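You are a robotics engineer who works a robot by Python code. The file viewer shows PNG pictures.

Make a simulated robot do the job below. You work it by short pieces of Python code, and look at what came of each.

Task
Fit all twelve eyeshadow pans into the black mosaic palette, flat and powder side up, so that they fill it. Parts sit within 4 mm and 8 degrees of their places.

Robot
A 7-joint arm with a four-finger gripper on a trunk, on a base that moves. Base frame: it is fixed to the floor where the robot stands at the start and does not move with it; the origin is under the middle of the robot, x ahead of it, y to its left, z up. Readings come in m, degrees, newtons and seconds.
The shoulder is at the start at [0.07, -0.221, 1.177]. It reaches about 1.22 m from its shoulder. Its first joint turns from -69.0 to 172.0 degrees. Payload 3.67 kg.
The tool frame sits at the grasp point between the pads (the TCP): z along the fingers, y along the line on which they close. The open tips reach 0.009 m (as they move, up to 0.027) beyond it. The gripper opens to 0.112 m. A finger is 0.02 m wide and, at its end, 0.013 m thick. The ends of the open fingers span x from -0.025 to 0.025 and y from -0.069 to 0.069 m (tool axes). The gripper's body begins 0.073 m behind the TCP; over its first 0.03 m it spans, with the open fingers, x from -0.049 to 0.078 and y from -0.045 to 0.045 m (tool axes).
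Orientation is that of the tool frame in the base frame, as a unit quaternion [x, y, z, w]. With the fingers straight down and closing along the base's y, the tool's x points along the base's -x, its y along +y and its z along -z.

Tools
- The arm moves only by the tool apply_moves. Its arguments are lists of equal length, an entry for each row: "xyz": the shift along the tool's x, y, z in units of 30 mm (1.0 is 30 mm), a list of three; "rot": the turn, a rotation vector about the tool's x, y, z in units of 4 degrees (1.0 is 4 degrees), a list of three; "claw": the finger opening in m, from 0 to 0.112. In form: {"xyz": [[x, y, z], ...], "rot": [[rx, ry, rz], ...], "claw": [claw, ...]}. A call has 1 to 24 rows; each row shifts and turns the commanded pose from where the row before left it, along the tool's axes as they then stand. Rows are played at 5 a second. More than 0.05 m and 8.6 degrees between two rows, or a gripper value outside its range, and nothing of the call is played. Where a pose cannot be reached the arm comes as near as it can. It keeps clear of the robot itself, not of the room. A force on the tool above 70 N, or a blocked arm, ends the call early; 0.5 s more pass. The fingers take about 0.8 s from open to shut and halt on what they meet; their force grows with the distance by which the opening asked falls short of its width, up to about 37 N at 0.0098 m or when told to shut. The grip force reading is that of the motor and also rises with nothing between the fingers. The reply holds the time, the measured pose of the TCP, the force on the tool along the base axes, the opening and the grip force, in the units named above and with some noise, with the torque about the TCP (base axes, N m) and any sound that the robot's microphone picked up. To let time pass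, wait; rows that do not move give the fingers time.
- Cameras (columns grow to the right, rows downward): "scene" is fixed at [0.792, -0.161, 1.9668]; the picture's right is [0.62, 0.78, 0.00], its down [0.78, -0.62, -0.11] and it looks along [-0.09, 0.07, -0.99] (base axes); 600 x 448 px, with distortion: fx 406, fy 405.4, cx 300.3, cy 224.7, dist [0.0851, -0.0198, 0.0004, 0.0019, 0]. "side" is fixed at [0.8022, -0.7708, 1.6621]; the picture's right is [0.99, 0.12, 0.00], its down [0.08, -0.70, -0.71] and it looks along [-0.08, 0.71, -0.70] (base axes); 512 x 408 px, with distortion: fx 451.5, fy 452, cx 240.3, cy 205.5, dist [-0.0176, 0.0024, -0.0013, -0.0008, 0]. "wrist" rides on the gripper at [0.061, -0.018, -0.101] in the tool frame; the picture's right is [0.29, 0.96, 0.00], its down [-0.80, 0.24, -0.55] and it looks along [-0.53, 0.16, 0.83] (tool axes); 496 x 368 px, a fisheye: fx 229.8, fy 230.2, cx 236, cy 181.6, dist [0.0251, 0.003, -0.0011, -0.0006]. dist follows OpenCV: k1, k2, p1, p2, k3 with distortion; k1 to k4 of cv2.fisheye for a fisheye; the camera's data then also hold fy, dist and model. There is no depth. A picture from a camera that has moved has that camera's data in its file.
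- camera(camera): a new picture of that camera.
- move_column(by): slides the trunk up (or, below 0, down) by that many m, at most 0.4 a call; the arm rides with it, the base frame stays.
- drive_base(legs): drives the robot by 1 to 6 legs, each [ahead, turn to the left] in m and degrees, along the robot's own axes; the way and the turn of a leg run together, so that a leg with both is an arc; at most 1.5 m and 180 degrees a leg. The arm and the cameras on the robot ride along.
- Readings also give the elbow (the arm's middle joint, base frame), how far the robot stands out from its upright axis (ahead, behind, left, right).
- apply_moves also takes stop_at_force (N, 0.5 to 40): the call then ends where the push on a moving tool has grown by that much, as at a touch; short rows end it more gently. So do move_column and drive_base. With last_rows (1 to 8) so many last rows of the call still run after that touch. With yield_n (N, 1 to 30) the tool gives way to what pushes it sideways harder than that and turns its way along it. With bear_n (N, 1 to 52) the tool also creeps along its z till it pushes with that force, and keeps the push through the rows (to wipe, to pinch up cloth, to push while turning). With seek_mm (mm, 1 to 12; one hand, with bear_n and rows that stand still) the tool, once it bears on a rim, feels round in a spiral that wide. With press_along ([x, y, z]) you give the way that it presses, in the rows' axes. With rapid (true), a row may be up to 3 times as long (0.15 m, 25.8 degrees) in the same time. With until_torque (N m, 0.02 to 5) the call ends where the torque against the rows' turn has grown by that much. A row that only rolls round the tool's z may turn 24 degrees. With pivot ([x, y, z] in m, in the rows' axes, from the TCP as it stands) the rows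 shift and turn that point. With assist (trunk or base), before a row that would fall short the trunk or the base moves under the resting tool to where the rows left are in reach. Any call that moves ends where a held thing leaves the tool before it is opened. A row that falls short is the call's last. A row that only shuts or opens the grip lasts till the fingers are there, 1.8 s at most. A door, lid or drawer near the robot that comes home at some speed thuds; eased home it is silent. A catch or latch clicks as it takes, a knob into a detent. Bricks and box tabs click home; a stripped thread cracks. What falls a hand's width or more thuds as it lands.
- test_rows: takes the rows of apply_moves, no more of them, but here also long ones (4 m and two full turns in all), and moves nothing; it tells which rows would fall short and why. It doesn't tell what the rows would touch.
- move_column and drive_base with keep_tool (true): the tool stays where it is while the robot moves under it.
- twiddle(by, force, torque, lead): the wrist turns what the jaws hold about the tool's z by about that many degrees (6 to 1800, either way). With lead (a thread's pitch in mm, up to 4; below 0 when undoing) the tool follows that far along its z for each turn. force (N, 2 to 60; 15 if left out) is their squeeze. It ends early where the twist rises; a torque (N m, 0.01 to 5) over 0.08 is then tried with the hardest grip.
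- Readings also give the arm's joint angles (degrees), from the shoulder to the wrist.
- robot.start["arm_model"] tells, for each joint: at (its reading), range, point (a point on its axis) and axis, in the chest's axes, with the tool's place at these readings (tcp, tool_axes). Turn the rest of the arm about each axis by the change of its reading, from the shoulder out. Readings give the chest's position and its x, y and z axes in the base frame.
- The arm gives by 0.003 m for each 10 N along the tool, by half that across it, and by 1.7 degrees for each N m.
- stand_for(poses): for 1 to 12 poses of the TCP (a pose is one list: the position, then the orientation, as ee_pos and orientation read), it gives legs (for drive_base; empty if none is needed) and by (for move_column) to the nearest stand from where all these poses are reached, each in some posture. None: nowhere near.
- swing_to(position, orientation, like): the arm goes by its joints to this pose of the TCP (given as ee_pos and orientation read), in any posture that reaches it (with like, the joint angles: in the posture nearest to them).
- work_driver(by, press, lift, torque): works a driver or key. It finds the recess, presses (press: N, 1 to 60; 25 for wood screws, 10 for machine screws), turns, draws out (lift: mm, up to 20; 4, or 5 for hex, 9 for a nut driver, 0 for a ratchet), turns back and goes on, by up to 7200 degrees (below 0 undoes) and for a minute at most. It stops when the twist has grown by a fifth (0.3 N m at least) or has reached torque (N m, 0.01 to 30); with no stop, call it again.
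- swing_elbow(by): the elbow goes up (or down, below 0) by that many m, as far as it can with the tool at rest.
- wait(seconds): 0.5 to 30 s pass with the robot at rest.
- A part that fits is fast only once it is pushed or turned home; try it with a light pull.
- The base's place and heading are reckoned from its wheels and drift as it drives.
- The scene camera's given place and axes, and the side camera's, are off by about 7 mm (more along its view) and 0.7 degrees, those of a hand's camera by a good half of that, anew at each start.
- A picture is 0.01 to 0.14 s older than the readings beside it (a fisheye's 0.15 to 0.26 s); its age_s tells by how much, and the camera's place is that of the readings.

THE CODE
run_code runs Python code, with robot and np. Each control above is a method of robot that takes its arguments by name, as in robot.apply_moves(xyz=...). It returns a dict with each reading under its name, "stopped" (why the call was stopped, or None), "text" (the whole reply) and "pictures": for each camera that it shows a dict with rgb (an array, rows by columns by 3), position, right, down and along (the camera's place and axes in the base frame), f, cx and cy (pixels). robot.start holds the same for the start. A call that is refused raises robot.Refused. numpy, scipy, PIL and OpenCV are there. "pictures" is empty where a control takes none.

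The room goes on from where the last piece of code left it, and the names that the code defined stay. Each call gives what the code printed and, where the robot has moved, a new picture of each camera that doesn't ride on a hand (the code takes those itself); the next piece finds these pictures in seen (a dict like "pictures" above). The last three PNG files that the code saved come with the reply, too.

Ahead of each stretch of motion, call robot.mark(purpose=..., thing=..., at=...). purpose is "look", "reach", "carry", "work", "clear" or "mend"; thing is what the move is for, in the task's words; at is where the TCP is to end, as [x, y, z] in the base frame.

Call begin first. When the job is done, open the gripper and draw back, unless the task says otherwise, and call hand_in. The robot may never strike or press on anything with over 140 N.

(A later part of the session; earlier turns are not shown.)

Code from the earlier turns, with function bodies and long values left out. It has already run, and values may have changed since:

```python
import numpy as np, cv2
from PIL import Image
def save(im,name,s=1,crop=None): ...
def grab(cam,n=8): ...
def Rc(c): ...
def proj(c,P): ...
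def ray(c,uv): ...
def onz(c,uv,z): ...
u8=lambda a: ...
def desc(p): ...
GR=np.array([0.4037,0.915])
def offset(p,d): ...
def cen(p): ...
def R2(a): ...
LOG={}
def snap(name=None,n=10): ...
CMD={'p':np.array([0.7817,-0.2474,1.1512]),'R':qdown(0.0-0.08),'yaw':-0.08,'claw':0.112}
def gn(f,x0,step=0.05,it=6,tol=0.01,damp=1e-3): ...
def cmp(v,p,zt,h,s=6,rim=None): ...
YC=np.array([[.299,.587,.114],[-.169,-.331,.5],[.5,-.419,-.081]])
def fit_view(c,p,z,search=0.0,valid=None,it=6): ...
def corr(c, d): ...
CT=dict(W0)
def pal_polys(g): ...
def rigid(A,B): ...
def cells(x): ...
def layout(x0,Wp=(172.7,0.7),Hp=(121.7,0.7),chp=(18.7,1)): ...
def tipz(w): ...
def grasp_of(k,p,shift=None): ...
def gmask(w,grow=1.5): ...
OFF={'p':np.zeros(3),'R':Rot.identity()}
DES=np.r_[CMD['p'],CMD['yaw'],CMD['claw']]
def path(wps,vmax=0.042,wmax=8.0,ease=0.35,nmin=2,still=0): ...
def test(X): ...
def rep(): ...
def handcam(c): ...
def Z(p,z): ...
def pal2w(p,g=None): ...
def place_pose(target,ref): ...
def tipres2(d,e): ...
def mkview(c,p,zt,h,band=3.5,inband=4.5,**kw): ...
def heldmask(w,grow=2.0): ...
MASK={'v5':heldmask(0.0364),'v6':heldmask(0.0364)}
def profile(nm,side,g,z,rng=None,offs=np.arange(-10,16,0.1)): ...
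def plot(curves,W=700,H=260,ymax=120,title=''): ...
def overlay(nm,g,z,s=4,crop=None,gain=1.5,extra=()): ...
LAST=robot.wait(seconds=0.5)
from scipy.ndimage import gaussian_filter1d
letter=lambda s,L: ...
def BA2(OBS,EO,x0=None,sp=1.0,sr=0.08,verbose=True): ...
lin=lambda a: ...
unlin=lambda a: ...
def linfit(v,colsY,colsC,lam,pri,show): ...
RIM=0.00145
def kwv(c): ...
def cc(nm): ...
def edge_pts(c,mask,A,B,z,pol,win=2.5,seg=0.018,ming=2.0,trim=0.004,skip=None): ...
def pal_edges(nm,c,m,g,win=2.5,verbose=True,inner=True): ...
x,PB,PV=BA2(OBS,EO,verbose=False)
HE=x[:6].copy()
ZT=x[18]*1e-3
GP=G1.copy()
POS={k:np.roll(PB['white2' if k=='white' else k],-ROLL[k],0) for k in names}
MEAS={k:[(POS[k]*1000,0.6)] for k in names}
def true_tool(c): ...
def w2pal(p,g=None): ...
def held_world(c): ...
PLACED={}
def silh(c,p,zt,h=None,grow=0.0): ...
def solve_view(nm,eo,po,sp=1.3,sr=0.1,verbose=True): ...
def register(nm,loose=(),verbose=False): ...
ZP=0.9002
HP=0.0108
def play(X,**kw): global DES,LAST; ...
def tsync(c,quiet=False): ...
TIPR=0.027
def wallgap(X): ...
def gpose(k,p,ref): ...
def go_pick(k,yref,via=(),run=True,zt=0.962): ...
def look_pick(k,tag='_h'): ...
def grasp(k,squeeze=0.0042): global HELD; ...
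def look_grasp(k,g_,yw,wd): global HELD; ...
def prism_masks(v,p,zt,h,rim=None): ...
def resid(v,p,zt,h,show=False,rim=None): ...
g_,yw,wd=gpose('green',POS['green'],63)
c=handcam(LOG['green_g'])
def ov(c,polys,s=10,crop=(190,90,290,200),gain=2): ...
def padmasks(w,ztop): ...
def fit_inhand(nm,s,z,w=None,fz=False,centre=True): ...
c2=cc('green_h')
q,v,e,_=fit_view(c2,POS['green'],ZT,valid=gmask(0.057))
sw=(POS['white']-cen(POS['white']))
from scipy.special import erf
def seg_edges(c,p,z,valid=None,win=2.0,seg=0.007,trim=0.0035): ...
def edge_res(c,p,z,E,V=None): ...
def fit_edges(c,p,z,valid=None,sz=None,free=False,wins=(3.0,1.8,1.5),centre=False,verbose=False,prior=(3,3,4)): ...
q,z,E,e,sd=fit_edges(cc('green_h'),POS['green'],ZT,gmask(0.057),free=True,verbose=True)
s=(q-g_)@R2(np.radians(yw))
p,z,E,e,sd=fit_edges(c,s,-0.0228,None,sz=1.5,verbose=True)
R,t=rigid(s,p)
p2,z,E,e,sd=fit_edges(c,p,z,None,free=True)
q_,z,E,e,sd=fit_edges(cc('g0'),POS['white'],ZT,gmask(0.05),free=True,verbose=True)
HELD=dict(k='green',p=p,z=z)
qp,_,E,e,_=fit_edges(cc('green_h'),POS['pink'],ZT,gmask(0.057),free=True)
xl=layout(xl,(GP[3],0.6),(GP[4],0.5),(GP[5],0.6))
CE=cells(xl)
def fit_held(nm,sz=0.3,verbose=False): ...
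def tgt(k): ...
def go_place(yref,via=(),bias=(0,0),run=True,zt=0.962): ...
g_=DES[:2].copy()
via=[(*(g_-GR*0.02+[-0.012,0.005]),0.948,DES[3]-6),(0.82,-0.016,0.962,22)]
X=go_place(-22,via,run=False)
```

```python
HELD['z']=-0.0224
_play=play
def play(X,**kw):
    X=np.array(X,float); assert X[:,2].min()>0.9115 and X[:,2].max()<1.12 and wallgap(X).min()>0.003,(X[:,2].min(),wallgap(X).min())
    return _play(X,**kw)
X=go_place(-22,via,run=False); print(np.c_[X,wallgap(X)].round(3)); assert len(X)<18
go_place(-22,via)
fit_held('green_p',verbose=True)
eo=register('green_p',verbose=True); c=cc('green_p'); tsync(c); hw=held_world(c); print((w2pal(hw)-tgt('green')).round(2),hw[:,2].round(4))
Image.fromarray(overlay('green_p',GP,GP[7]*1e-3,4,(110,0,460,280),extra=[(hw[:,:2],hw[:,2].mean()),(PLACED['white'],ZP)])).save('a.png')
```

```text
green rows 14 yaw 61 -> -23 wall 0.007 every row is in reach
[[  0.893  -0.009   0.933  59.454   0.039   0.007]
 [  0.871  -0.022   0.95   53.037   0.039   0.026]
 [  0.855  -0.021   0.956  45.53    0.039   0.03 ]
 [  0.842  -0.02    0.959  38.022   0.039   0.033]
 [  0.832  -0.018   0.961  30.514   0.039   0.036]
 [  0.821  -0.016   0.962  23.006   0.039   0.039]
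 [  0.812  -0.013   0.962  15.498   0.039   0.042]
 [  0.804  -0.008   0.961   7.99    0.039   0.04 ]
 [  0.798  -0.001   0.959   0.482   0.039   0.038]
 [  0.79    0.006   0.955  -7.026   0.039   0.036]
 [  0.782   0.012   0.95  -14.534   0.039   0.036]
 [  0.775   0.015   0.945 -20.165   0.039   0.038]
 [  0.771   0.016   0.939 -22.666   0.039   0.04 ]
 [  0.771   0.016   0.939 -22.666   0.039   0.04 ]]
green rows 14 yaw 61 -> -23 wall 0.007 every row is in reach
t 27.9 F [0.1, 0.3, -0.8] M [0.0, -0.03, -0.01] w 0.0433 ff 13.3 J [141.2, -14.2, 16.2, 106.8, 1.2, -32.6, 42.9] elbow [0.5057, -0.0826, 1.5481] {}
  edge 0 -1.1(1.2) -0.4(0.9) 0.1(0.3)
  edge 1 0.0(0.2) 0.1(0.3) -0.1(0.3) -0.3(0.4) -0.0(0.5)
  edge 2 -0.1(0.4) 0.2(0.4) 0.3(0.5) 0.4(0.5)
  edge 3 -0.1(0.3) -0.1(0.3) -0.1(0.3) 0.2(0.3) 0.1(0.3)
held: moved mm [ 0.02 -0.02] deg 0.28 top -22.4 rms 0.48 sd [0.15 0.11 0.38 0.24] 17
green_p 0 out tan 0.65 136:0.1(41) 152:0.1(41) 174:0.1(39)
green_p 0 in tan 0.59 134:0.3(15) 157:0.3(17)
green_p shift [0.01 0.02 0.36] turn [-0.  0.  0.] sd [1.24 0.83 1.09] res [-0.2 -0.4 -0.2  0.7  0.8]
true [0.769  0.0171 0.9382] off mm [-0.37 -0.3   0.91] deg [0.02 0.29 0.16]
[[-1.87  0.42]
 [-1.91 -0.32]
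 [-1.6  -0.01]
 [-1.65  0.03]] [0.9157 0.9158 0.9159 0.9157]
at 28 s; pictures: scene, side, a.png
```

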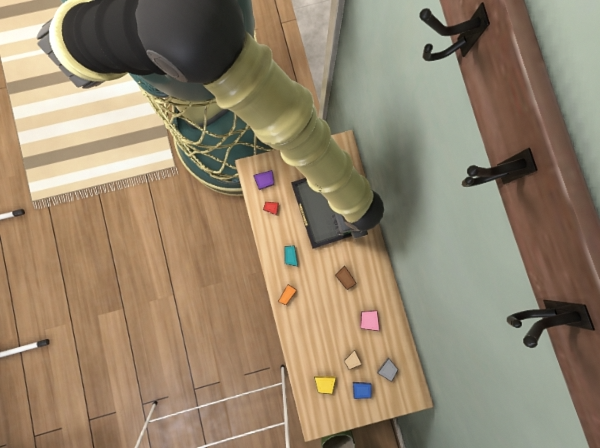

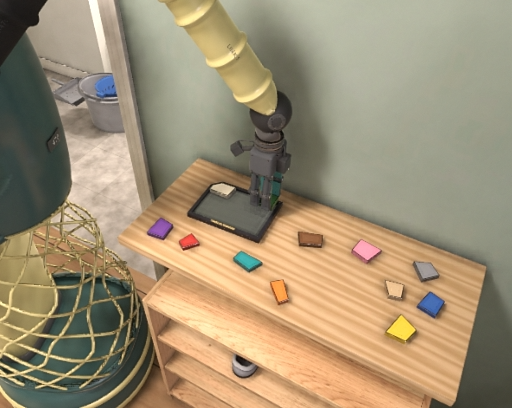

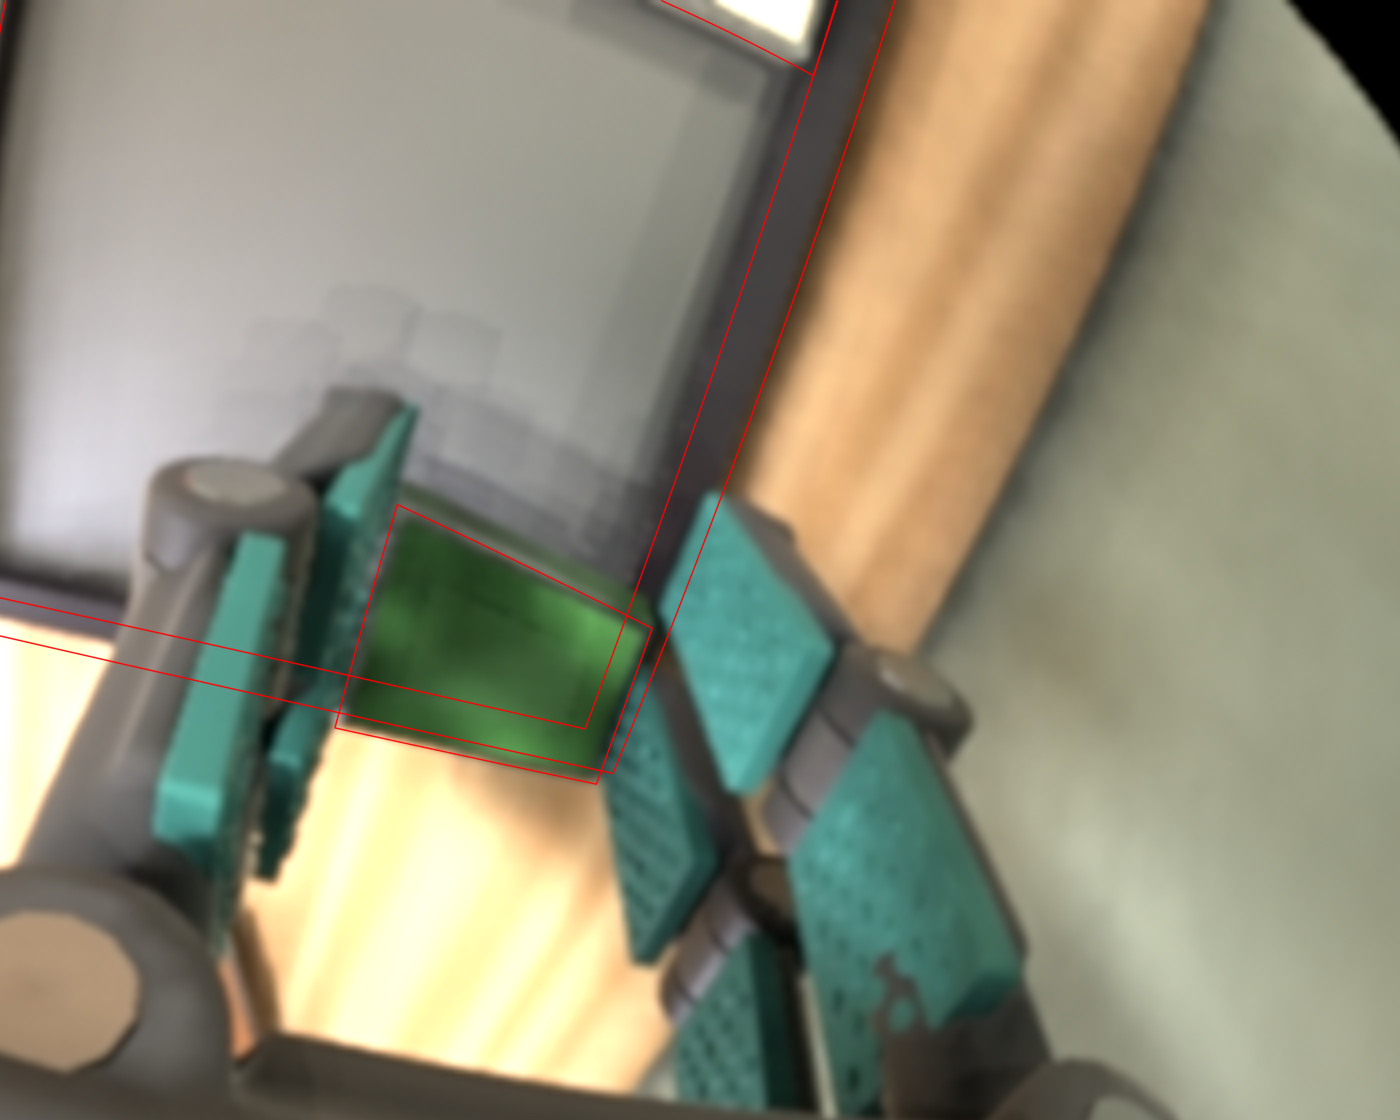

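```python
LS=np.arange(-40,40,0.25)
def letter_prof(c,m,g,dx=0):
    ys=np.arange(-6.5,-1.9,0.5); P=np.stack(np.meshgrid(g[3]/2+LS+dx,ys),-1); uv=proj(c,Z(pal2w(P.reshape(-1,2),g),g[7]*1e-3)).reshape(len(ys),len(LS),2).astype(np.float32)
    im=lin(cv2.remap(np.asarray(c['rgb'],np.float32),uv[...,0],uv[...,1],cv2.INTER_CUBIC)); ok=cv2.remap(m.astype(np.float32),uv[...,0],uv[...,1],cv2.INTER_NEAREST).min(0)>0
    return (im[...,0]-im[...,2]).mean(0),ok
LREF=letter_prof(cc('v8'),MASK['v8'],GP)[0]
def letter_obs(c,m,g,win=5):
    y,ok=letter_prof(c,m,g); best=[]; ds=np.arange(-win,win+.01,0.1)
    for d in ds:
        r=np.interp(LS-d,LS,LREF); best.append(np.corrcoef(gaussian_filter1d(r,2)[ok],gaussian_filter1d(y,2)[ok])[0,1] if ok.sum()>60 and r[ok].std()>0.25*LREF.std() else 0)
    j=int(np.argmax(best))
    if best[j]<0.85 or not(ok[abs(LS-31)<4].all() or ok[abs(LS+31)<4].all()): return []
    s=np.mean([u for u in(-31,31) if ok[abs(LS-u)<4].all()])
    return [(s,proj(c,np.r_[pal2w([g[3]/2+s+ds[j],-4.2],g),g[7]*1e-3]))]
VO={}; LOFF=0.0; ZPK={}
def observe(nm,win,keys=None):
    c=cc(nm); m=MASK[nm]; o=dict(pal=pal_edges(nm,c,m,GP,win=win,verbose=False,inner=win<3.1),let=letter_obs(c,m,GP),pans={})
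    for k in (PLACED if keys is None else keys):
        E=seg_edges(c,PLACED[k],ZP,m,win=min(win,4),seg=0.010)
        if E: o['pans'][k]=E
    # the rim is hidden where a pan stands in front of it
    if PLACED:
        oc=np.zeros(m.shape,bool)
        for k in (PLACED if keys is None else keys): oc|=silh(c,PLACED[k],ZP,0.005)
        d=cv2.distanceTransform((~oc).astype(np.uint8),cv2.DIST_L2,3)
        o['pal']=[e for e in o['pal'] if d[int(np.clip(e[3][1],0,367)),int(np.clip(e[3][0],0,495))]>3]
    c0=LOG[nm]; loc=lambda uv:ray(c0,np.array(uv))@Rc(c0).T
    o['qpal']=loc([e[3] for e in o['pal']]) if o['pal'] else None; o['qp']={k:loc([e['uv'] for e in E]) for k,E in o['pans'].items()}; o['ql']=[loc([l[1]])[0] for l in o['let']]
    VO[nm]=o; return o
def view_res(c,o,g,pans,zp,loff,polys=None):
    r=[]; M=Rc(c); zr=g[7]*1e-3
    if o['pal']:
        Fi,Fo=polys or pal_polys(g); NN={}
        for kind,Pp in (('in',Fi),('out',Fo)):
            Q=Z(Pp,zr)-c['position']; N=np.cross(Q,np.roll(Q,-1,0)); NN[kind]=N/np.linalg.norm(N,axis=1,keepdims=True)
        out=np.array([e[2]=='out' for e in o['pal']]); N=np.array([NN[e[2]][e[1]] for e in o['pal']])
        d=((o['qpal']@M*N).sum(1)*c['f']-0.1*out)/np.where(out,0.3,0.5); r.append(d/(1+(d/1.5)**2)**0.3)
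    for (s,uv),q in zip(o['let'],o['ql']):
        v=q@M; P=c['position']+v*(zr-c['position'][2])/v[2]; r.append([(w2pal(P,g)[0]-g[3]/2-s-loff)/0.3])
    for k,E in o['pans'].items(): r.append(edge_res(c,pans[k],zp,E,o['qp'][k]@M)*0.8)
    return np.concatenate(r) if r else np.zeros(0)
PRI={}
def register(nm,keys=None,verbose=True,usecmd=True):
    c0=LOG[nm]; MASK.setdefault(nm,heldmask(c0['read']['gripper_width']))
    if nm not in PRI:
        dp=(CMD['p']+OFF['p']-true_tool(corr(c0,HE))[0])*1000*(0.55 if usecmd else 0); PRI[nm]=np.r_[Rc(c0)@dp,0,0,0]; PV[nm]=PRI[nm].copy()
    for win in (6,3,2):
        o=observe(nm,win,keys)
        f=lambda d:np.r_[(d-PRI[nm])/np.array([1.3]*3+[0.1]*3),view_res(corr(c0,HE+d),o,GP,PLACED,ZP,LOFF)]
        PV[nm],r,Hs=gn(f,PV[nm],step=0.01,it=12,tol=0.003,damp=1e-6)
    if verbose:
        Cv=np.linalg.inv(Hs); A=np.eye(3); A[:2,:2]=R2(np.radians(GP[2])); A=Rc(c0)@A; from collections import Counter
        print(nm,'shift',(PV[nm][:3]@A).round(2),'turn',(PV[nm][3:]@A).round(2),'sd',np.sqrt(np.diag(A.T@Cv[:3,:3]@A)).round(2),'rms %.2f'%np.sqrt(np.mean(r[6:]**2)),dict(Counter('%d%s'%(e[1],e[2][0]) for e in o['pal'])),'let',len(o['let']),{k:len(E) for k,E in o['pans'].items()})
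    return r[6:]
for nm in ('v5','v7','v8','v9','v10'):
    PRI[nm]=np.zeros(6); print(register(nm,keys=['white'] if nm=='v10' else []).round(1))
PV.pop('green_p'); OFF['p']=np.array([1.17,-0.95,1.57])*1e-3
print(register('green_p').round(1)); c=cc('green_p'); tsync(c); hw=held_world(c); print((w2pal(hw)-tgt('green')).round(2),hw[:,2].round(4))
Image.fromarray(overlay('green_p',GP,GP[7]*1e-3,4,(60,0,400,230),extra=[(hw[:,:2],hw[:,2].mean()),(PLACED['white'],ZP)])).save('a.png')
```

```text
v5 shift [-0.87  0.25  1.19] turn [0.04 0.08 0.08] sd [0.35 0.4  0.32] rms 0.78 {'0o': 3, '0i': 2, '1o': 4, '3o': 1, '3i': 1, '4o': 2, '4i': 1} let 1 {}
[-0.  -0.1 -0.3  0.3  0.2  0.4  0.6  0.5  0.1  0.  -0.4 -0.7 -0.6 -0.5 -2.6]
v7 shift [ 2.    0.6  -0.12] turn [ 0.01 -0.04  0.01] sd [0.41 0.31 0.34] rms 0.45 {'0o': 5, '0i': 3, '1i': 1, '2i': 3} let 1 {}
[ 0.1  0.2 -0.2 -0.2 -0.2  0.2 -0.   0.   1.1 -0.4 -0.5  0.5 -0.8]
v8 shift [-0.48  2.57  1.61] turn [-0.   -0.04 -0.04] sd [0.39 0.29 0.27] rms 0.39 {'0o': 5, '0i': 3, '2i': 3, '3o': 1} let 1 {}
[ 0.   0.2 -0.3 -0.4 -0.3  0.2  0.   0.  -0.9 -0.8  0.   0.4  0.4]
v9 shift [2.15 1.53 0.97] turn [-0.01 -0.08 -0.01] sd [0.39 0.27 0.26] rms 0.29 {'0o': 5, '0i': 3, '2i': 3, '3o': 1} let 1 {}
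[ 0.2  0.1 -0.3 -0.3 -0.2  0.1 -0.  -0.  -0.3 -0.6 -0.4  0.5  0.1]
v10 shift [1.64 1.61 1.14] turn [ 0.02 -0.08  0.06] sd [0.21 0.21 0.22] rms 0.50 {'0o': 5, '0i': 3, '2i': 3, '3o': 1, '4o': 2} let 1 {'white': 13}
[ 0.3  0.2 -0.2 -0.2 -0.2  0.3  0.  -0.   0.1 -0.2  0.   1.7  0.2  0.2 -1.  -0.7 -0.8 -0.3 -0.3 -0.   0.2 -0.1 -0.5 -0.4 -0.7  0.3  0.1  0.6]
green_p shift [2.61 1.33 2.33] turn [ 0.02  0.   -0.  ] sd [0.3  0.31 0.27] rms 0.77 {'0o': 3, '0i': 2, '1o': 1, '1i': 1} let 1 {'white': 2}
[-0.3 -0.4 -0.2  0.1  0.2  1.3  0.9 -1.7 -0.6  0.1]
true [0.7719 0.0174 0.9402] off mm [2.53 0.02 2.88] deg [0.04 0.29 0.16]
[[0.73 1.76]
 [0.69 1.02]
 [1.   1.34]
 [0.95 1.37]] [0.9176 0.9178 0.9179 0.9177]
at 28 s; pictures: a.png
```

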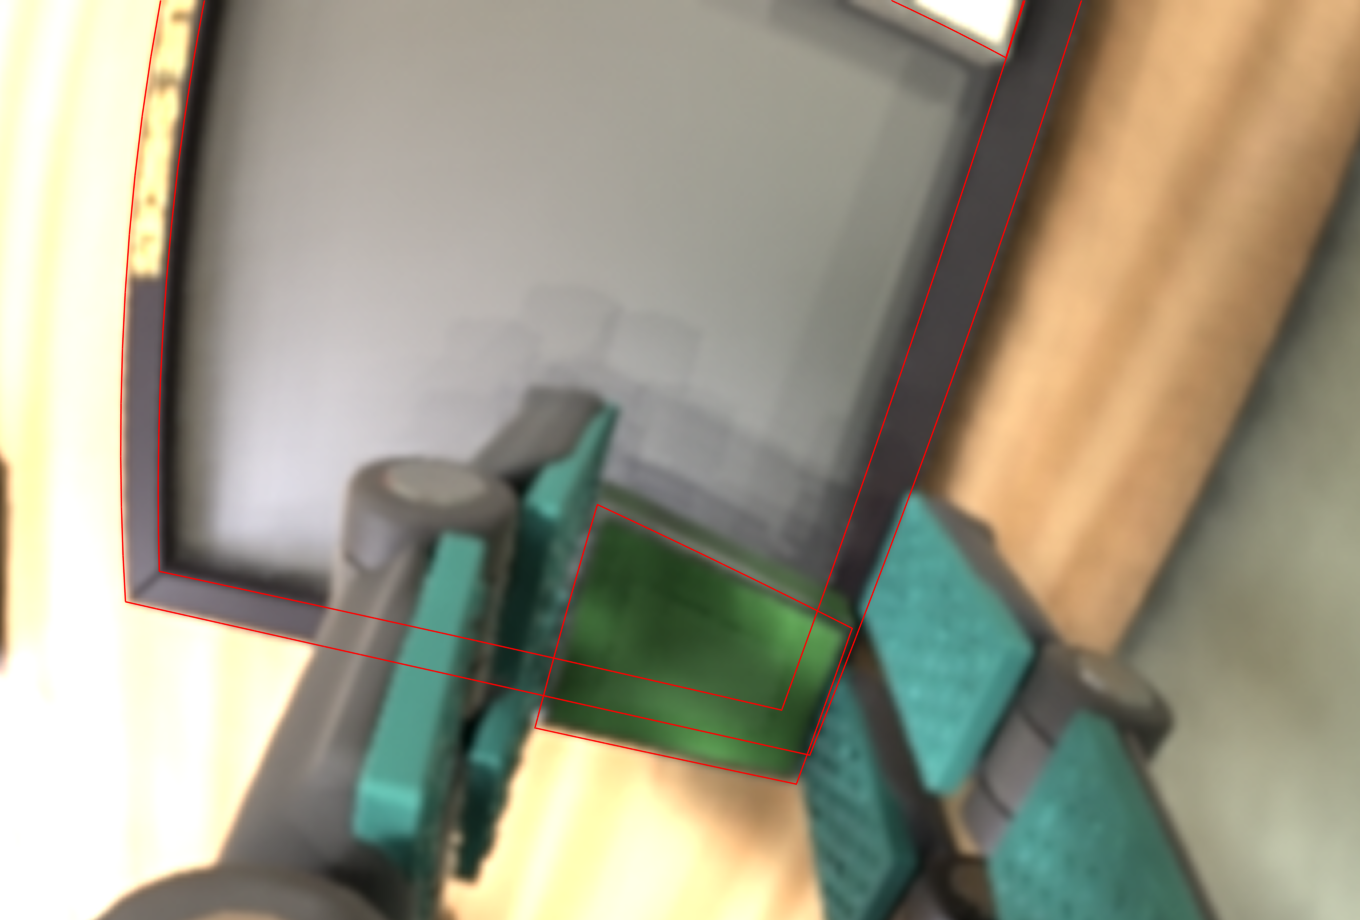

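```python
GP0=GP.copy(); HE0=HE.copy(); ZP0=ZP
def mapBA(views,verbose=True):
    global GP,ZP,LOFF,HE
    ks=[k for k in PLACED if any(k in VO[n]['pans'] for n in views)]; base={k:PLACED[k].copy() for k in ks}; nk=len(ks); n0=13+3*nk
    def un(x):
        g=GP.copy(); g[:8]=x[:8]; P={k:(base[k]-cen(base[k]))@R2(np.radians(x[15+3*i])).T+cen(base[k])+x[13+3*i:15+3*i]*1e-3 for i,k in enumerate(ks)}
        return g,P,x[8]*1e-3,x[9],HE0+np.r_[0,0,0,x[10:13]]
    x=np.r_[GP[:8],ZP*1000,LOFF,HE[3:]-HE0[3:],np.zeros(3*nk),np.concatenate([PV[n] for n in views])]
    def fp(x): return np.r_[(x[:8]-GP0[:8])/[.6,.6,.15,.8,.8,.6,.4,0.3],(x[8]-x[7]-5.2)/0.8,x[9]/1,x[10:13]/0.08,x[13:n0]/1.5]
    def fv(x,j,U=None):
        g,P,zp,lo,he=U or un(x); n=views[j]; d=x[n0+6*j:n0+6*j+6]
        return np.r_[(d-PRI[n])/np.array([1.3]*3+[0.1]*3),view_res(corr(LOG[n],he+d),VO[n],g,P,zp,lo)]
    for it in range(6):
        U=un(x); rs=[fp(x)]+[fv(x,j,U) for j in range(len(views))]; off=np.cumsum([0]+[len(r) for r in rs]); r=np.concatenate(rs); J=np.zeros((len(r),len(x)))
        for i in range(len(x)):
            y=x.copy(); y[i]+=0.01
            if i<n0:
                U2=un(y); J[:off[1],i]=(fp(y)-rs[0])/0.01
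                for j,n in enumerate(views):
                    if i<13 or ks[(i-13)//3] in VO[n]['pans']: J[off[j+1]:off[j+2],i]=(fv(y,j,U2)-rs[j+1])/0.01
            else: j=(i-n0)//6; J[off[j+1]:off[j+2],i]=(fv(y,j,U)-rs[j+1])/0.01
        Hs=J.T@J; dx=-np.linalg.solve(Hs,J.T@r); x=x+dx*(1 if it<2 else 0.7)
        if abs(dx).max()<0.02: break
    GP,P,ZP,LOFF,HE=un(x); PLACED.update(P)
    for j,n in enumerate(views): PV[n]=x[n0+6*j:n0+6*j+6]
    if verbose:
        print('map rms %.2f'%np.sqrt(np.mean(r**2)),x[:13].round(2),'sd',np.sqrt(np.diag(np.linalg.inv(Hs)))[3:9].round(2))
def report():
    for k,p in PLACED.items():
        q=w2pal(p); R,t=rigid(tgt(k),q); print('  %-7s off %s turn %.1f'%(k,(cen(q)-cen(tgt(k))).round(2),np.degrees(np.arctan2(R[1,0],R[0,0]))),end=';')
    print()
MV=['v5','v7','v8','v9','v10','green_p']
mapBA(MV); report()
ims=[]
for side in (2,):
    cv=[]
    for nm in ('v7','v8','v10','green_p'):
        r=profile(nm,side,GP,GP[7]*1e-3,rng=(30,112))
        if r: cv.append(('%s len %d tan %.2f'%(nm,r[3],r[4]),r[0],r[1]@YC[0]))
    ims.append(plot(cv,title='back',H=400,W=1000,ymax=100))
Image.fromarray(ims[0]).save('a.png')
c=cc('green_p'); tsync(c); hw=held_world(c); print((w2pal(hw)-tgt('green')).round(2),hw[:,2].round(4))
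```

```text
map rms 0.41 [700.25   0.14 -20.75 173.27 120.51  17.85   8.2  894.87 899.46  -0.78   0.02   0.01   0.  ] sd [0.48 0.35 0.28 0.13 0.28 0.46]
  white   off [-0.17 -1.06] turn 0.4;
true [0.7712 0.0168 0.9395] off mm [ 1.85 -0.55  2.14] deg [0.02 0.27 0.18]
[[0.57 1.61]
 [0.54 0.87]
 [0.85 1.18]
 [0.8  1.22]] [0.9169 0.917  0.9171 0.917 ]
at 28 s; pictures: a.png
```

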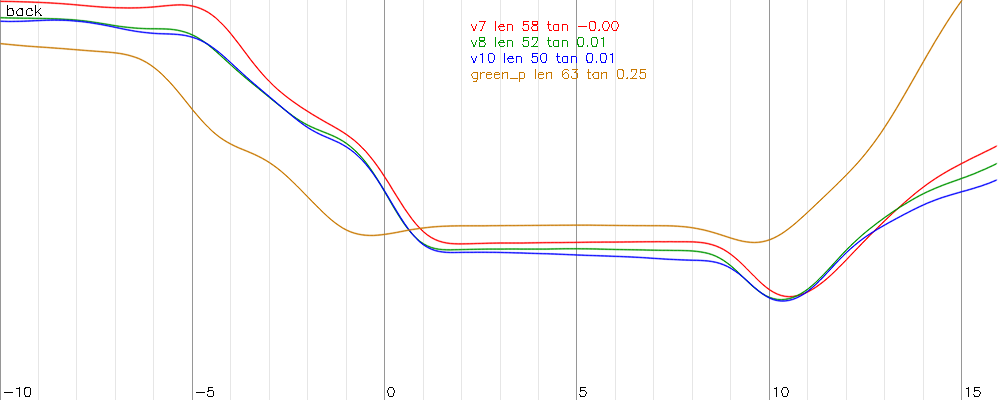

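```python
TIPR=0.0272
def state(nm,keys=None,img=True):
    fit_held(nm); register(nm,keys); c=cc(nm); tsync(c); hw=held_world(c); k=HELD['k']; q=w2pal(hw); R,t=rigid(tgt(k),q)
    print(k,'off',(cen(q)-cen(tgt(k))).round(2),'turn %.2f'%np.degrees(np.arctan2(R[1,0],R[0,0])),'bottom over floor %.1f'%((hw[:,2].mean()-ZP)*1000),'tips over pans %.1f'%((DES[2]-TIPR-ZP)*1000),'gaps',gaps(k,q))
    if img: Image.fromarray(overlay(nm,GP,GP[7]*1e-3,3.0.__int__()+1,(70,0,420,240),extra=[(hw[:,:2],hw[:,2].mean())]+[(p,ZP) for p in PLACED.values()])).save('a.png')
def sep(a,b):
    def one(a,b):
        e=np.roll(a,-1,0)-a; n=np.c_[e[:,1],-e[:,0]]/np.linalg.norm(e,axis=1,keepdims=True); return max(((b-p)@m).min() for p,m in zip(a,n))
    return max(one(a,b),one(b,a))
def gaps(k,q):
    g={'L':q[:,0].min(),'R':GP[3]-q[:,0].max(),'F':q[:,1].min(),'B':GP[4]-q[:,1].max()}
    g.update({j:sep(q,w2pal(p)) for j,p in PLACED.items() if j!=k}); return {a:round(float(b),1) for a,b in g.items() if b<5}
def aim(off,turn=0,nm=None):
    # TCP place and commanded yaw that bring the held pan to its place + off (palette mm)
    k=HELD['k']; T=tgt(k); T=(T-cen(T))@R2(np.radians(turn)).T+cen(T)+off; c=cc(nm); hw=held_world(c)[:,:2]; R,t=rigid(hw,pal2w(T))
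    return R@DES[:2]+t,DES[3]+np.degrees(np.arctan2(R[1,0],R[0,0]))
t,yp=aim([-1.0,-1.0],0,'green_p'); print(t,yp,DES)
X=path([[*t,0.932,yp,DES[4]],[*t,0.9245,yp,DES[4]]],vmax=0.005,still=1); print(X.round(4))
play(X,stop_at_force=3); rep(); snap('green_q',16); state('green_q')
```

```text
[0.76888372 0.01539555] -23.11170845929794 [  0.77121944   0.01681113   0.93946777 -22.66605579   0.03889308]
[[  0.7704   0.0163   0.9377 -22.8258   0.0389]
 [  0.7691   0.0155   0.934  -23.0715   0.0389]
 [  0.7689   0.0154   0.93   -23.1117   0.0389]
 [  0.7689   0.0154   0.9259 -23.1117   0.0389]
 [  0.7689   0.0154   0.9245 -23.1117   0.0389]
 [  0.7689   0.0154   0.9245 -23.1117   0.0389]]
t 29.4 F [0.3, 0.3, 0.3] M [0.02, -0.02, 0.02] w 0.0433 ff 13.2 J [140.3, -15.0, 15.7, 107.4, 1.4, -30.7, 43.2] elbow [0.5083, -0.0784, 1.5397] {}
held: moved mm [-0.02  0.02] deg 0.23 top -22.4 rms 0.47 sd [0.15 0.11 0.43 0.25] 15
green_q shift [0.98 0.31 1.31] turn [-0.01 -0.02  0.04] sd [0.27 0.27 0.19] rms 0.35 {'0o': 3, '0i': 2, '1o': 2, '1i': 1} let 1 {'white': 2}
true [0.7682 0.0152 0.9246] off mm [ 1.14 -0.78  2.21] deg [-0.24 -0.12  0.2 ]
green off [-1.37 -1.49] turn 0.25 bottom over floor 2.8 tips over pans -2.1 gaps {'R': 2.2, 'B': 1.8}
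at 29 s; pictures: scene, side, a.png
```

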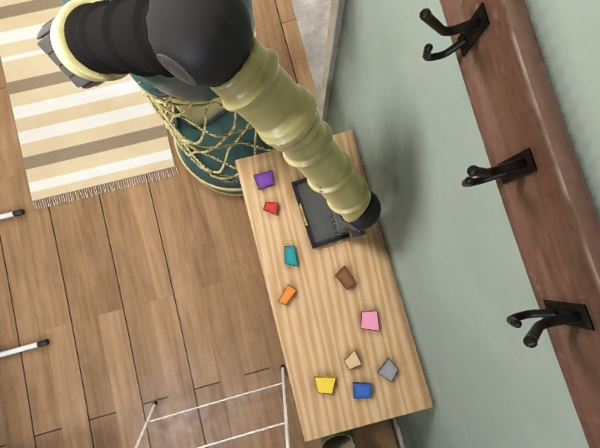

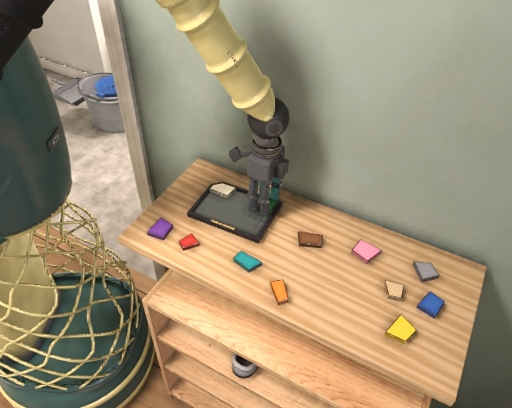

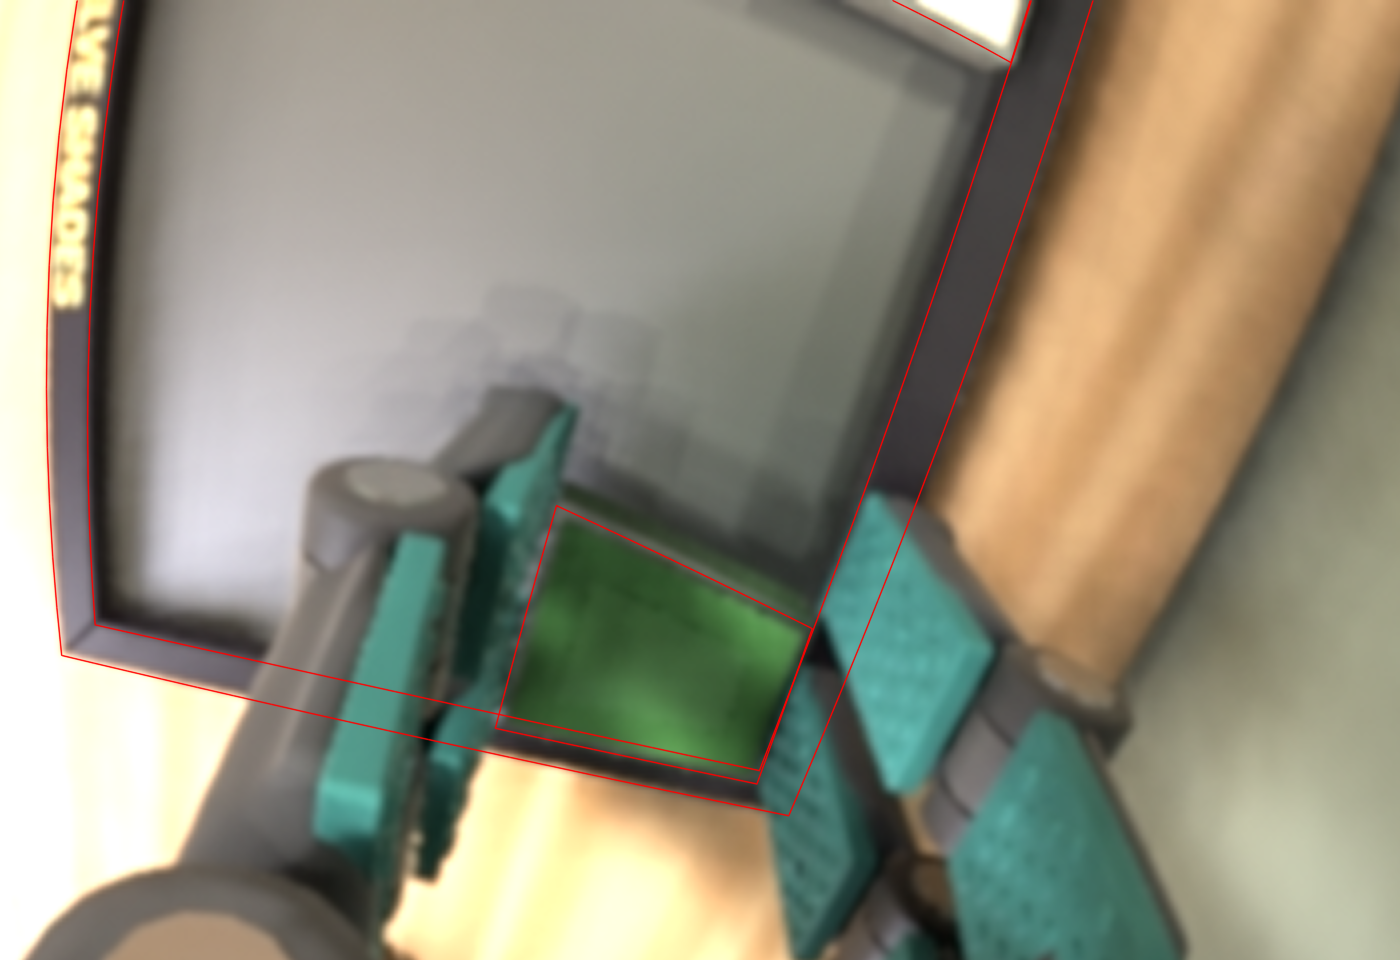

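```python
t,yp=aim([1.2,0.7],0,'green_q'); p0=DES[:3].copy(); e=np.r_[t,0.9233]
X=[[*(p0+(e-p0)*f),DES[3]+(yp-DES[3])*f,DES[4]] for f in (0.35,0.6,0.8,1,1,1)]
play(X,stop_at_force=2.5); rep(); snap('green_r',16); state('green_r')
LOG['D4']=grab('side',8); a=LOG['D3']['rgb'];b=LOG['D4']['rgb']; save(u8(128+2*(a-b)),'b.png',6,(140,170,300,260))
```

```text
STOPPED: stopped in row 5: the force on the tool changed by as much as was asked; the commanded pose now lies on the row's line, as far along as the tool got
t 30.9 F [0.4, -0.3, -0.7] M [0.02, 0.03, -0.01] w 0.0433 ff 13.3 J [140.0, -14.9, 15.7, 107.1, 1.6, -30.7, 43.3] elbow [0.5108, -0.0821, 1.5346] {}
held: moved mm [-0.01 -0.02] deg 0.02 top -22.3 rms 0.50 sd [0.15 0.11 0.44 0.25] 15
green_r shift [0.14 1.43 1.15] turn [0. 0. 0.] sd [0.44 0.51 0.65] rms 0.27 {'0o': 3, '0i': 2, '1o': 1, '1i': 1} let 1 {}
true [0.7704 0.0164 0.9234] off mm [ 0.15 -0.67  2.27] deg [-0.03 -0.1   0.22]
green off [0.24 0.51] turn 0.04 bottom over floor 1.6 tips over pans -3.3 gaps {'R': 0.6, 'B': -0.2}
at 31 s; pictures: scene, side, a.png, b.png
```

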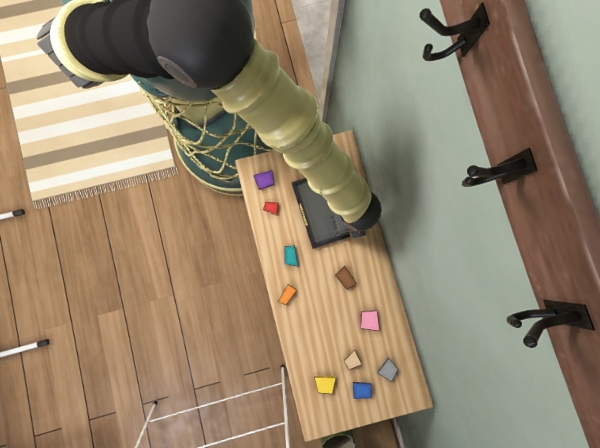

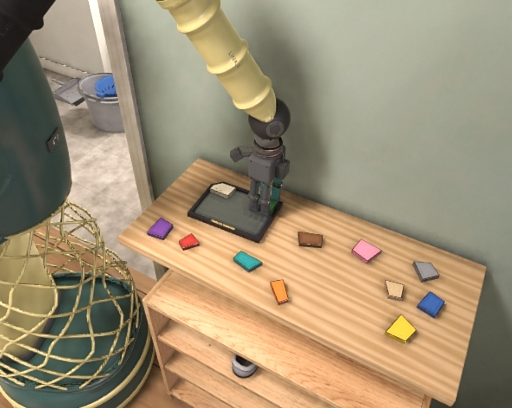

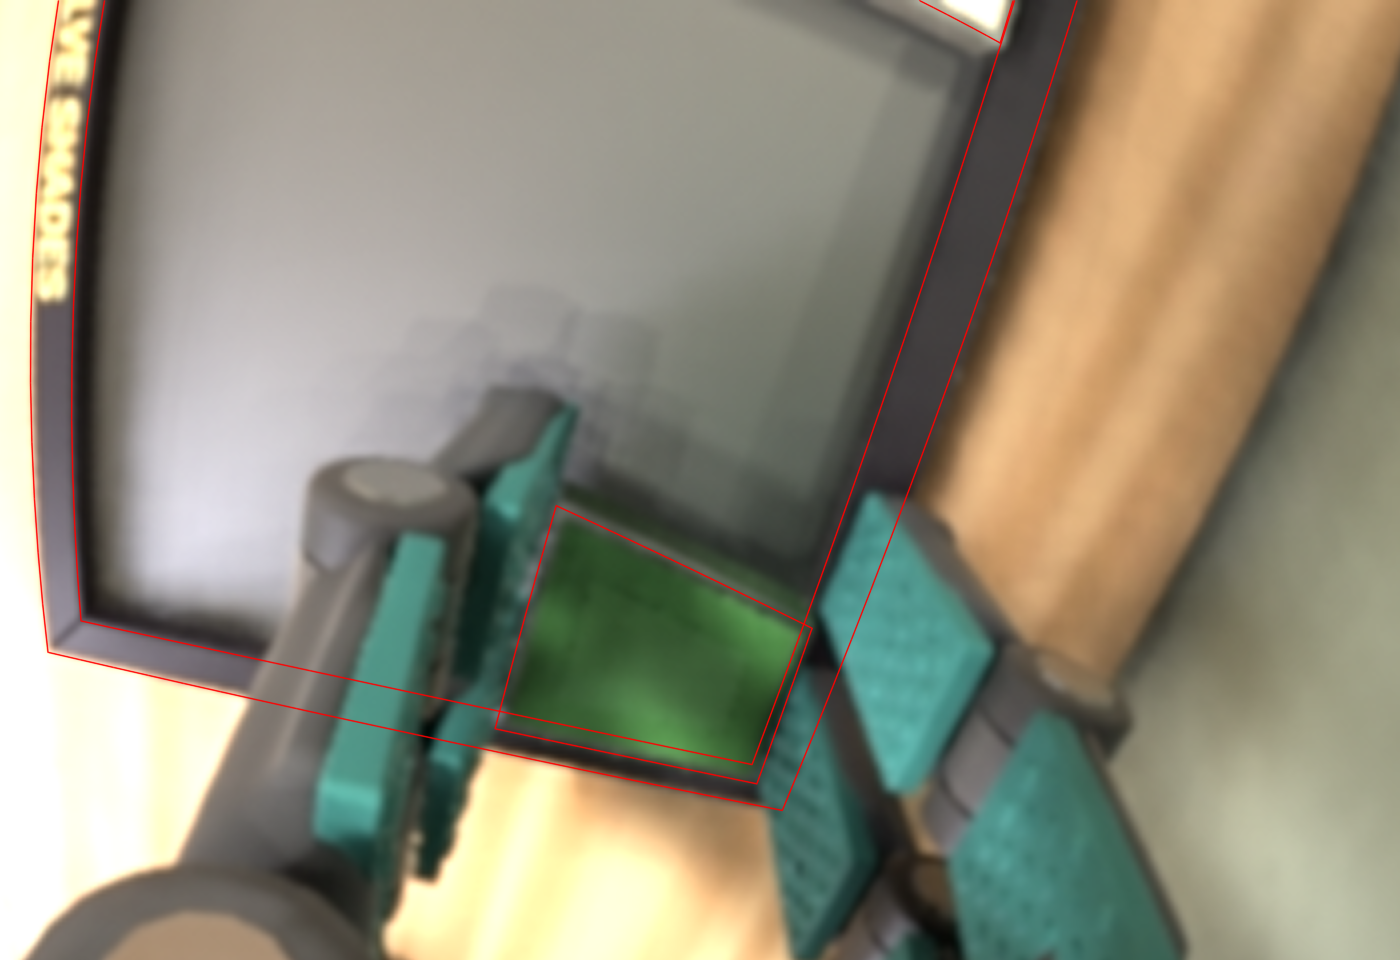

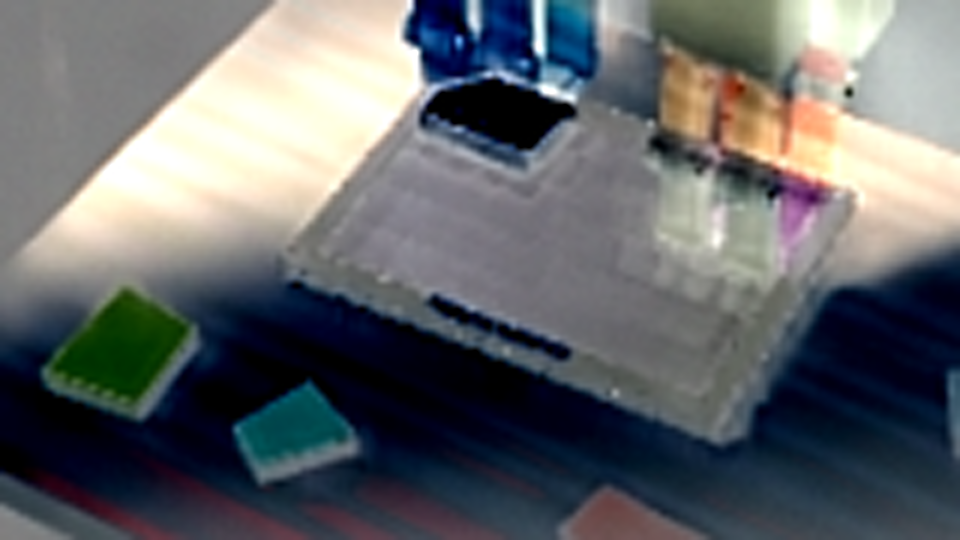

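```python
def release(nm,last=None,op=0.009):
    global HELD
    k=HELD['k']; w=LAST['gripper_width']; p=held_world(cc(nm))[:,:2]; e=np.r_[DES[:4]] if last is None else np.array(last); X=[]
    if last is not None:
        p=(p-DES[:2])@R2(np.radians(e[3]-DES[3])).T+e[:2]
        X+=[[*e,DES[4]],[*e,DES[4]]]
    X+=[[*e,w_] for w_ in (w+0.002,w+op,w+op,w+op)]
    robot.mark(purpose='clear',thing=k+' eyeshadow pan',at=list(e[:3])); play(X); rep(); HELD=None
    settle(k,p)
def settle(k,p):
    n=k+'_s'; snap(n,16); MASK[n]=gmask(LAST['gripper_width'],1.0); register(n); c=cc(n)
    q,z,E,e,sd=fit_edges(c,p,ZP,MASK[n],sz=3.0); print(k,'top height off seat %.1f (sd %.1f)'%((z-ZP)*1000,sd[3]),'rms %.2f'%e,len(E))
    q,z,E,e,sd=fit_edges(c,p,ZP,MASK[n]); R,t=rigid(p,q); print('  moved on release',(w2pal(cen(q))-w2pal(cen(p))).round(2),'%.2f deg'%np.degrees(np.arctan2(R[1,0],R[0,0])),'rms %.2f'%e)
    PLACED[k]=q; observe(n,2); MV.append(n); mapBA(MV); report(); print(gaps(k,w2pal(PLACED[k]))); tsync(cc(n))
    Image.fromarray(overlay(n,GP,GP[7]*1e-3,4,(70,0,420,240),extra=[(p,ZP) for p in PLACED.values()])).save('a.png')
MV+=['green_q','green_r']
release('green_r')
```

```text
t 32.1 F [0.8, 0.3, -0.2] M [0.0, -0.02, 0.02] w 0.052 ff 0.0 J [139.9, -14.8, 15.7, 107.0, 1.6, -30.7, 43.3] elbow [0.5116, -0.08, 1.5365] {}
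green_s shift [-0.15  1.29  1.11] turn [-0.02  0.    0.03] sd [0.43 0.5  0.59] rms 0.31 {'0o': 3, '0i': 2, '1o': 3, '1i': 1} let 1 {}
green top height off seat 1.0 (sd 0.4) rms 0.51 15
  moved on release [0.23 0.1 ] -0.64 deg rms 0.72
map rms 0.38 [700.2    0.13 -20.77 173.19 120.49  17.86   8.15 894.86 899.51  -0.65   0.04   0.    -0.02] sd [0.45 0.32 0.28 0.1  0.27 0.41]
  white   off [-0.07 -1.09] turn 0.4;  green   off [0.42 0.19] turn -0.7;
{'R': 0.1, 'B': 0.4}
true [0.7705 0.016  0.9224] off mm [ 0.21 -1.15  1.36] deg [-0.04 -0.05  0.24]
at 32 s; pictures: scene, side, a.png
```

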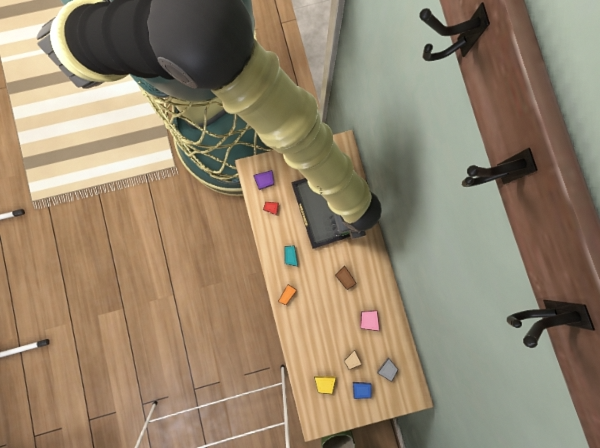

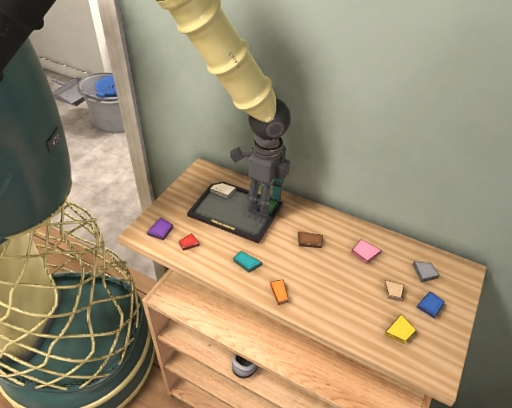

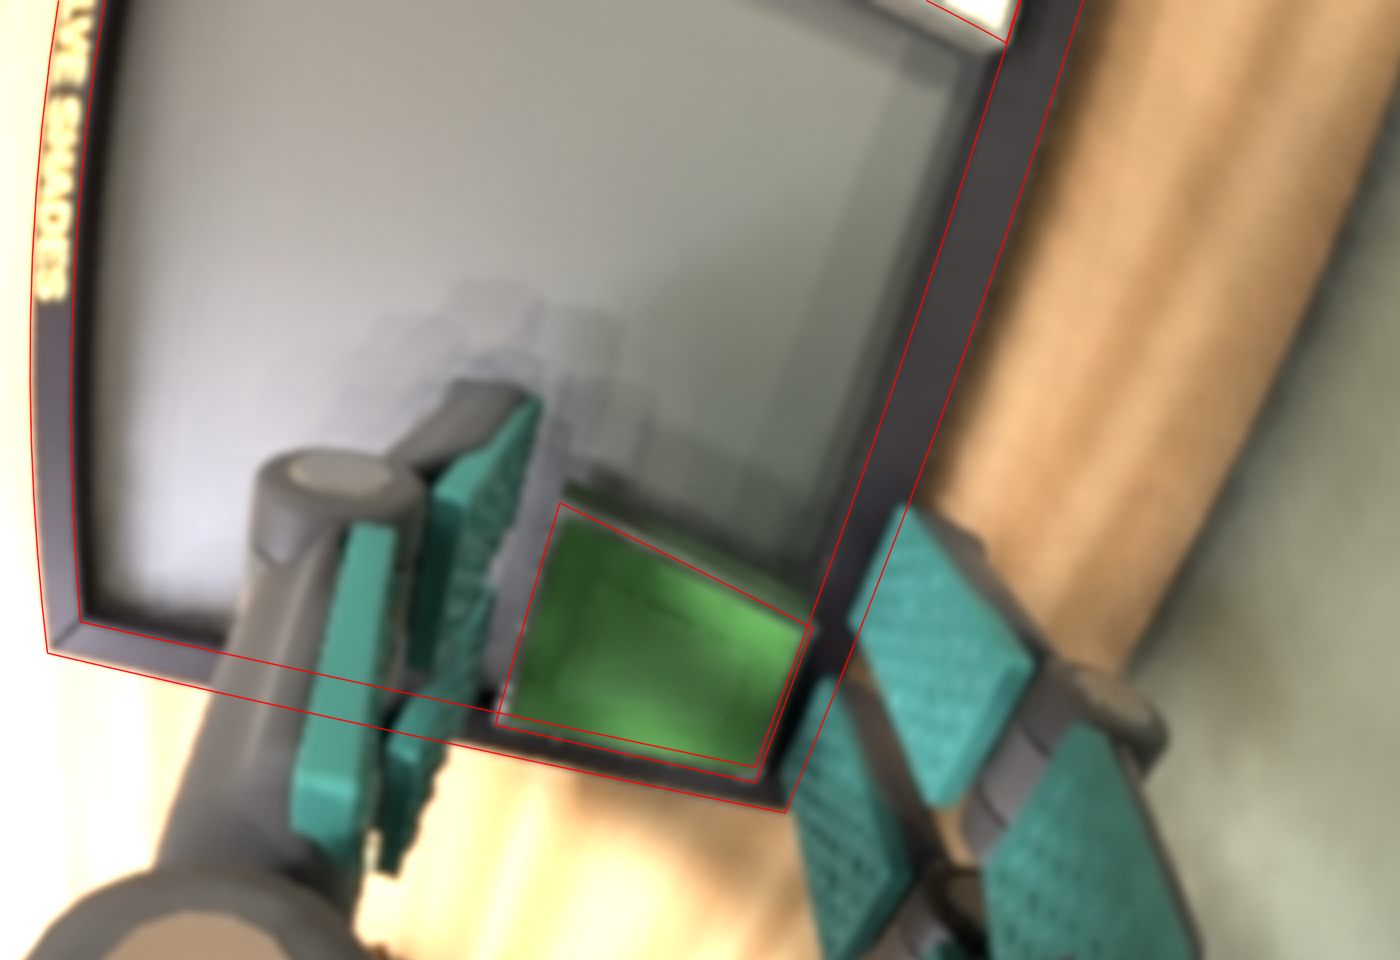

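```python
GZ=0.0231
def look_pick(k,tag='_h'):
    nm=k+tag; snap(nm,16); c=cc(nm); m=gmask(LOG[nm]['read']['gripper_width']); R,t=rigid(CE[k]*1e-3,POS[k]); s=CE[k]*1e-3@R.T+t
    zc=CMD['p'][2]+0.0011-true_tool(c)[0][2]
    p=fit_view(c,s,ZT,search=0.005,valid=m,it=1)[0]; R,t=rigid(s,p)
    p,z,E,e,sd=fit_edges(c,s@R.T+t,ZT,m,sz=4)
    dz=np.average([0,zc,ZT-z],weights=[1/1.3**2,1/1.2**2,1/0.9**2]); PV[nm]=np.r_[Rc(LOG[nm])@[0,0,dz*1000],0,0,0]; c=cc(nm)
    q,_,E,e,sd=fit_edges(c,onz(c,proj(cc(LOG[nm]),Z(p,z)),ZT)[:,:2],ZT,m,free=True)
    R,t=rigid(POS[k],q); print('height: by command %.1f, by size %.1f, used %.1f mm'%(zc*1000,(ZT-z)*1000,dz*1000),'| moved',((cen(q)-cen(POS[k]))*1000).round(1),round(np.degrees(np.arctan2(R[1,0],R[0,0])),1),'rms %.2f'%e,len(E))
    print('seen ',*desc(q)); print('slot ',*desc(CE[k]*1e-3))
    POS[k]=q; tsync(c); Image.fromarray(ov(c,[(q,ZT)],s=3,crop=(0,0,496,280),gain=1.1)).save('a.png')
def look_grasp(k,g_,yw,wd):
    global HELD,xl,CE
    nm=k+'_g'; snap(nm,16); w=LAST['gripper_width']; sc=np.average([1,w/wd],weights=[1,2]); s=(POS[k]-g_)@R2(np.radians(yw))*sc
    print('width seen %.1f read %.1f'%(wd*1000,w*1000)); HELD=dict(k=k,p=s,z=-GZ); fit_held(nm,sz=1.0,verbose=True)
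    print('depth %.1f'%((TIPR+HELD['z'])*1000),'y',(HELD['p'][:,1]*1000).round(1)); MEAS[k]=[(s*1000,0.25)]
    xl=layout(xl,(GP[3],0.4),(GP[4],0.4),(GP[5],0.4)); CE=cells(xl)
    Image.fromarray(ov(handcam(LOG[nm]),[(HELD['p'],HELD['z'])],s=7,crop=(170,70,320,215),gain=1.3)).save('b.png')
go_pick('yellow',51)
```

```text
yellow rows 14 yaw -23 -> 50 wall 0.034 every row is in reach
t 35.9 F [-0.2, 0.8, -0.3] M [-0.01, -0.01, 0.0] w 0.052 ff 0.1 J [116.3, 16.0, 20.4, 61.5, -29.4, -59.8, -39.4] elbow [0.63, -0.3533, 1.3704] {}
height: by command -0.3, by size 1.4, used 0.6 mm | moved [0.7 1. ] 0.1 rms 0.25 20
seen  [56.6 39.8 36.3 41.7] [ 76.3  74.8 108.4 100.5]
slot  [56.7 39.9 36.9 41.7] [ 77.   74.8 108.6  99.6]
true [ 1.0572 -0.2913  0.9361] off mm [ 0.29 -0.4   2.  ] deg [ 0.13 -0.25 -0.04]
at 36 s; pictures: scene, side, a.png
```

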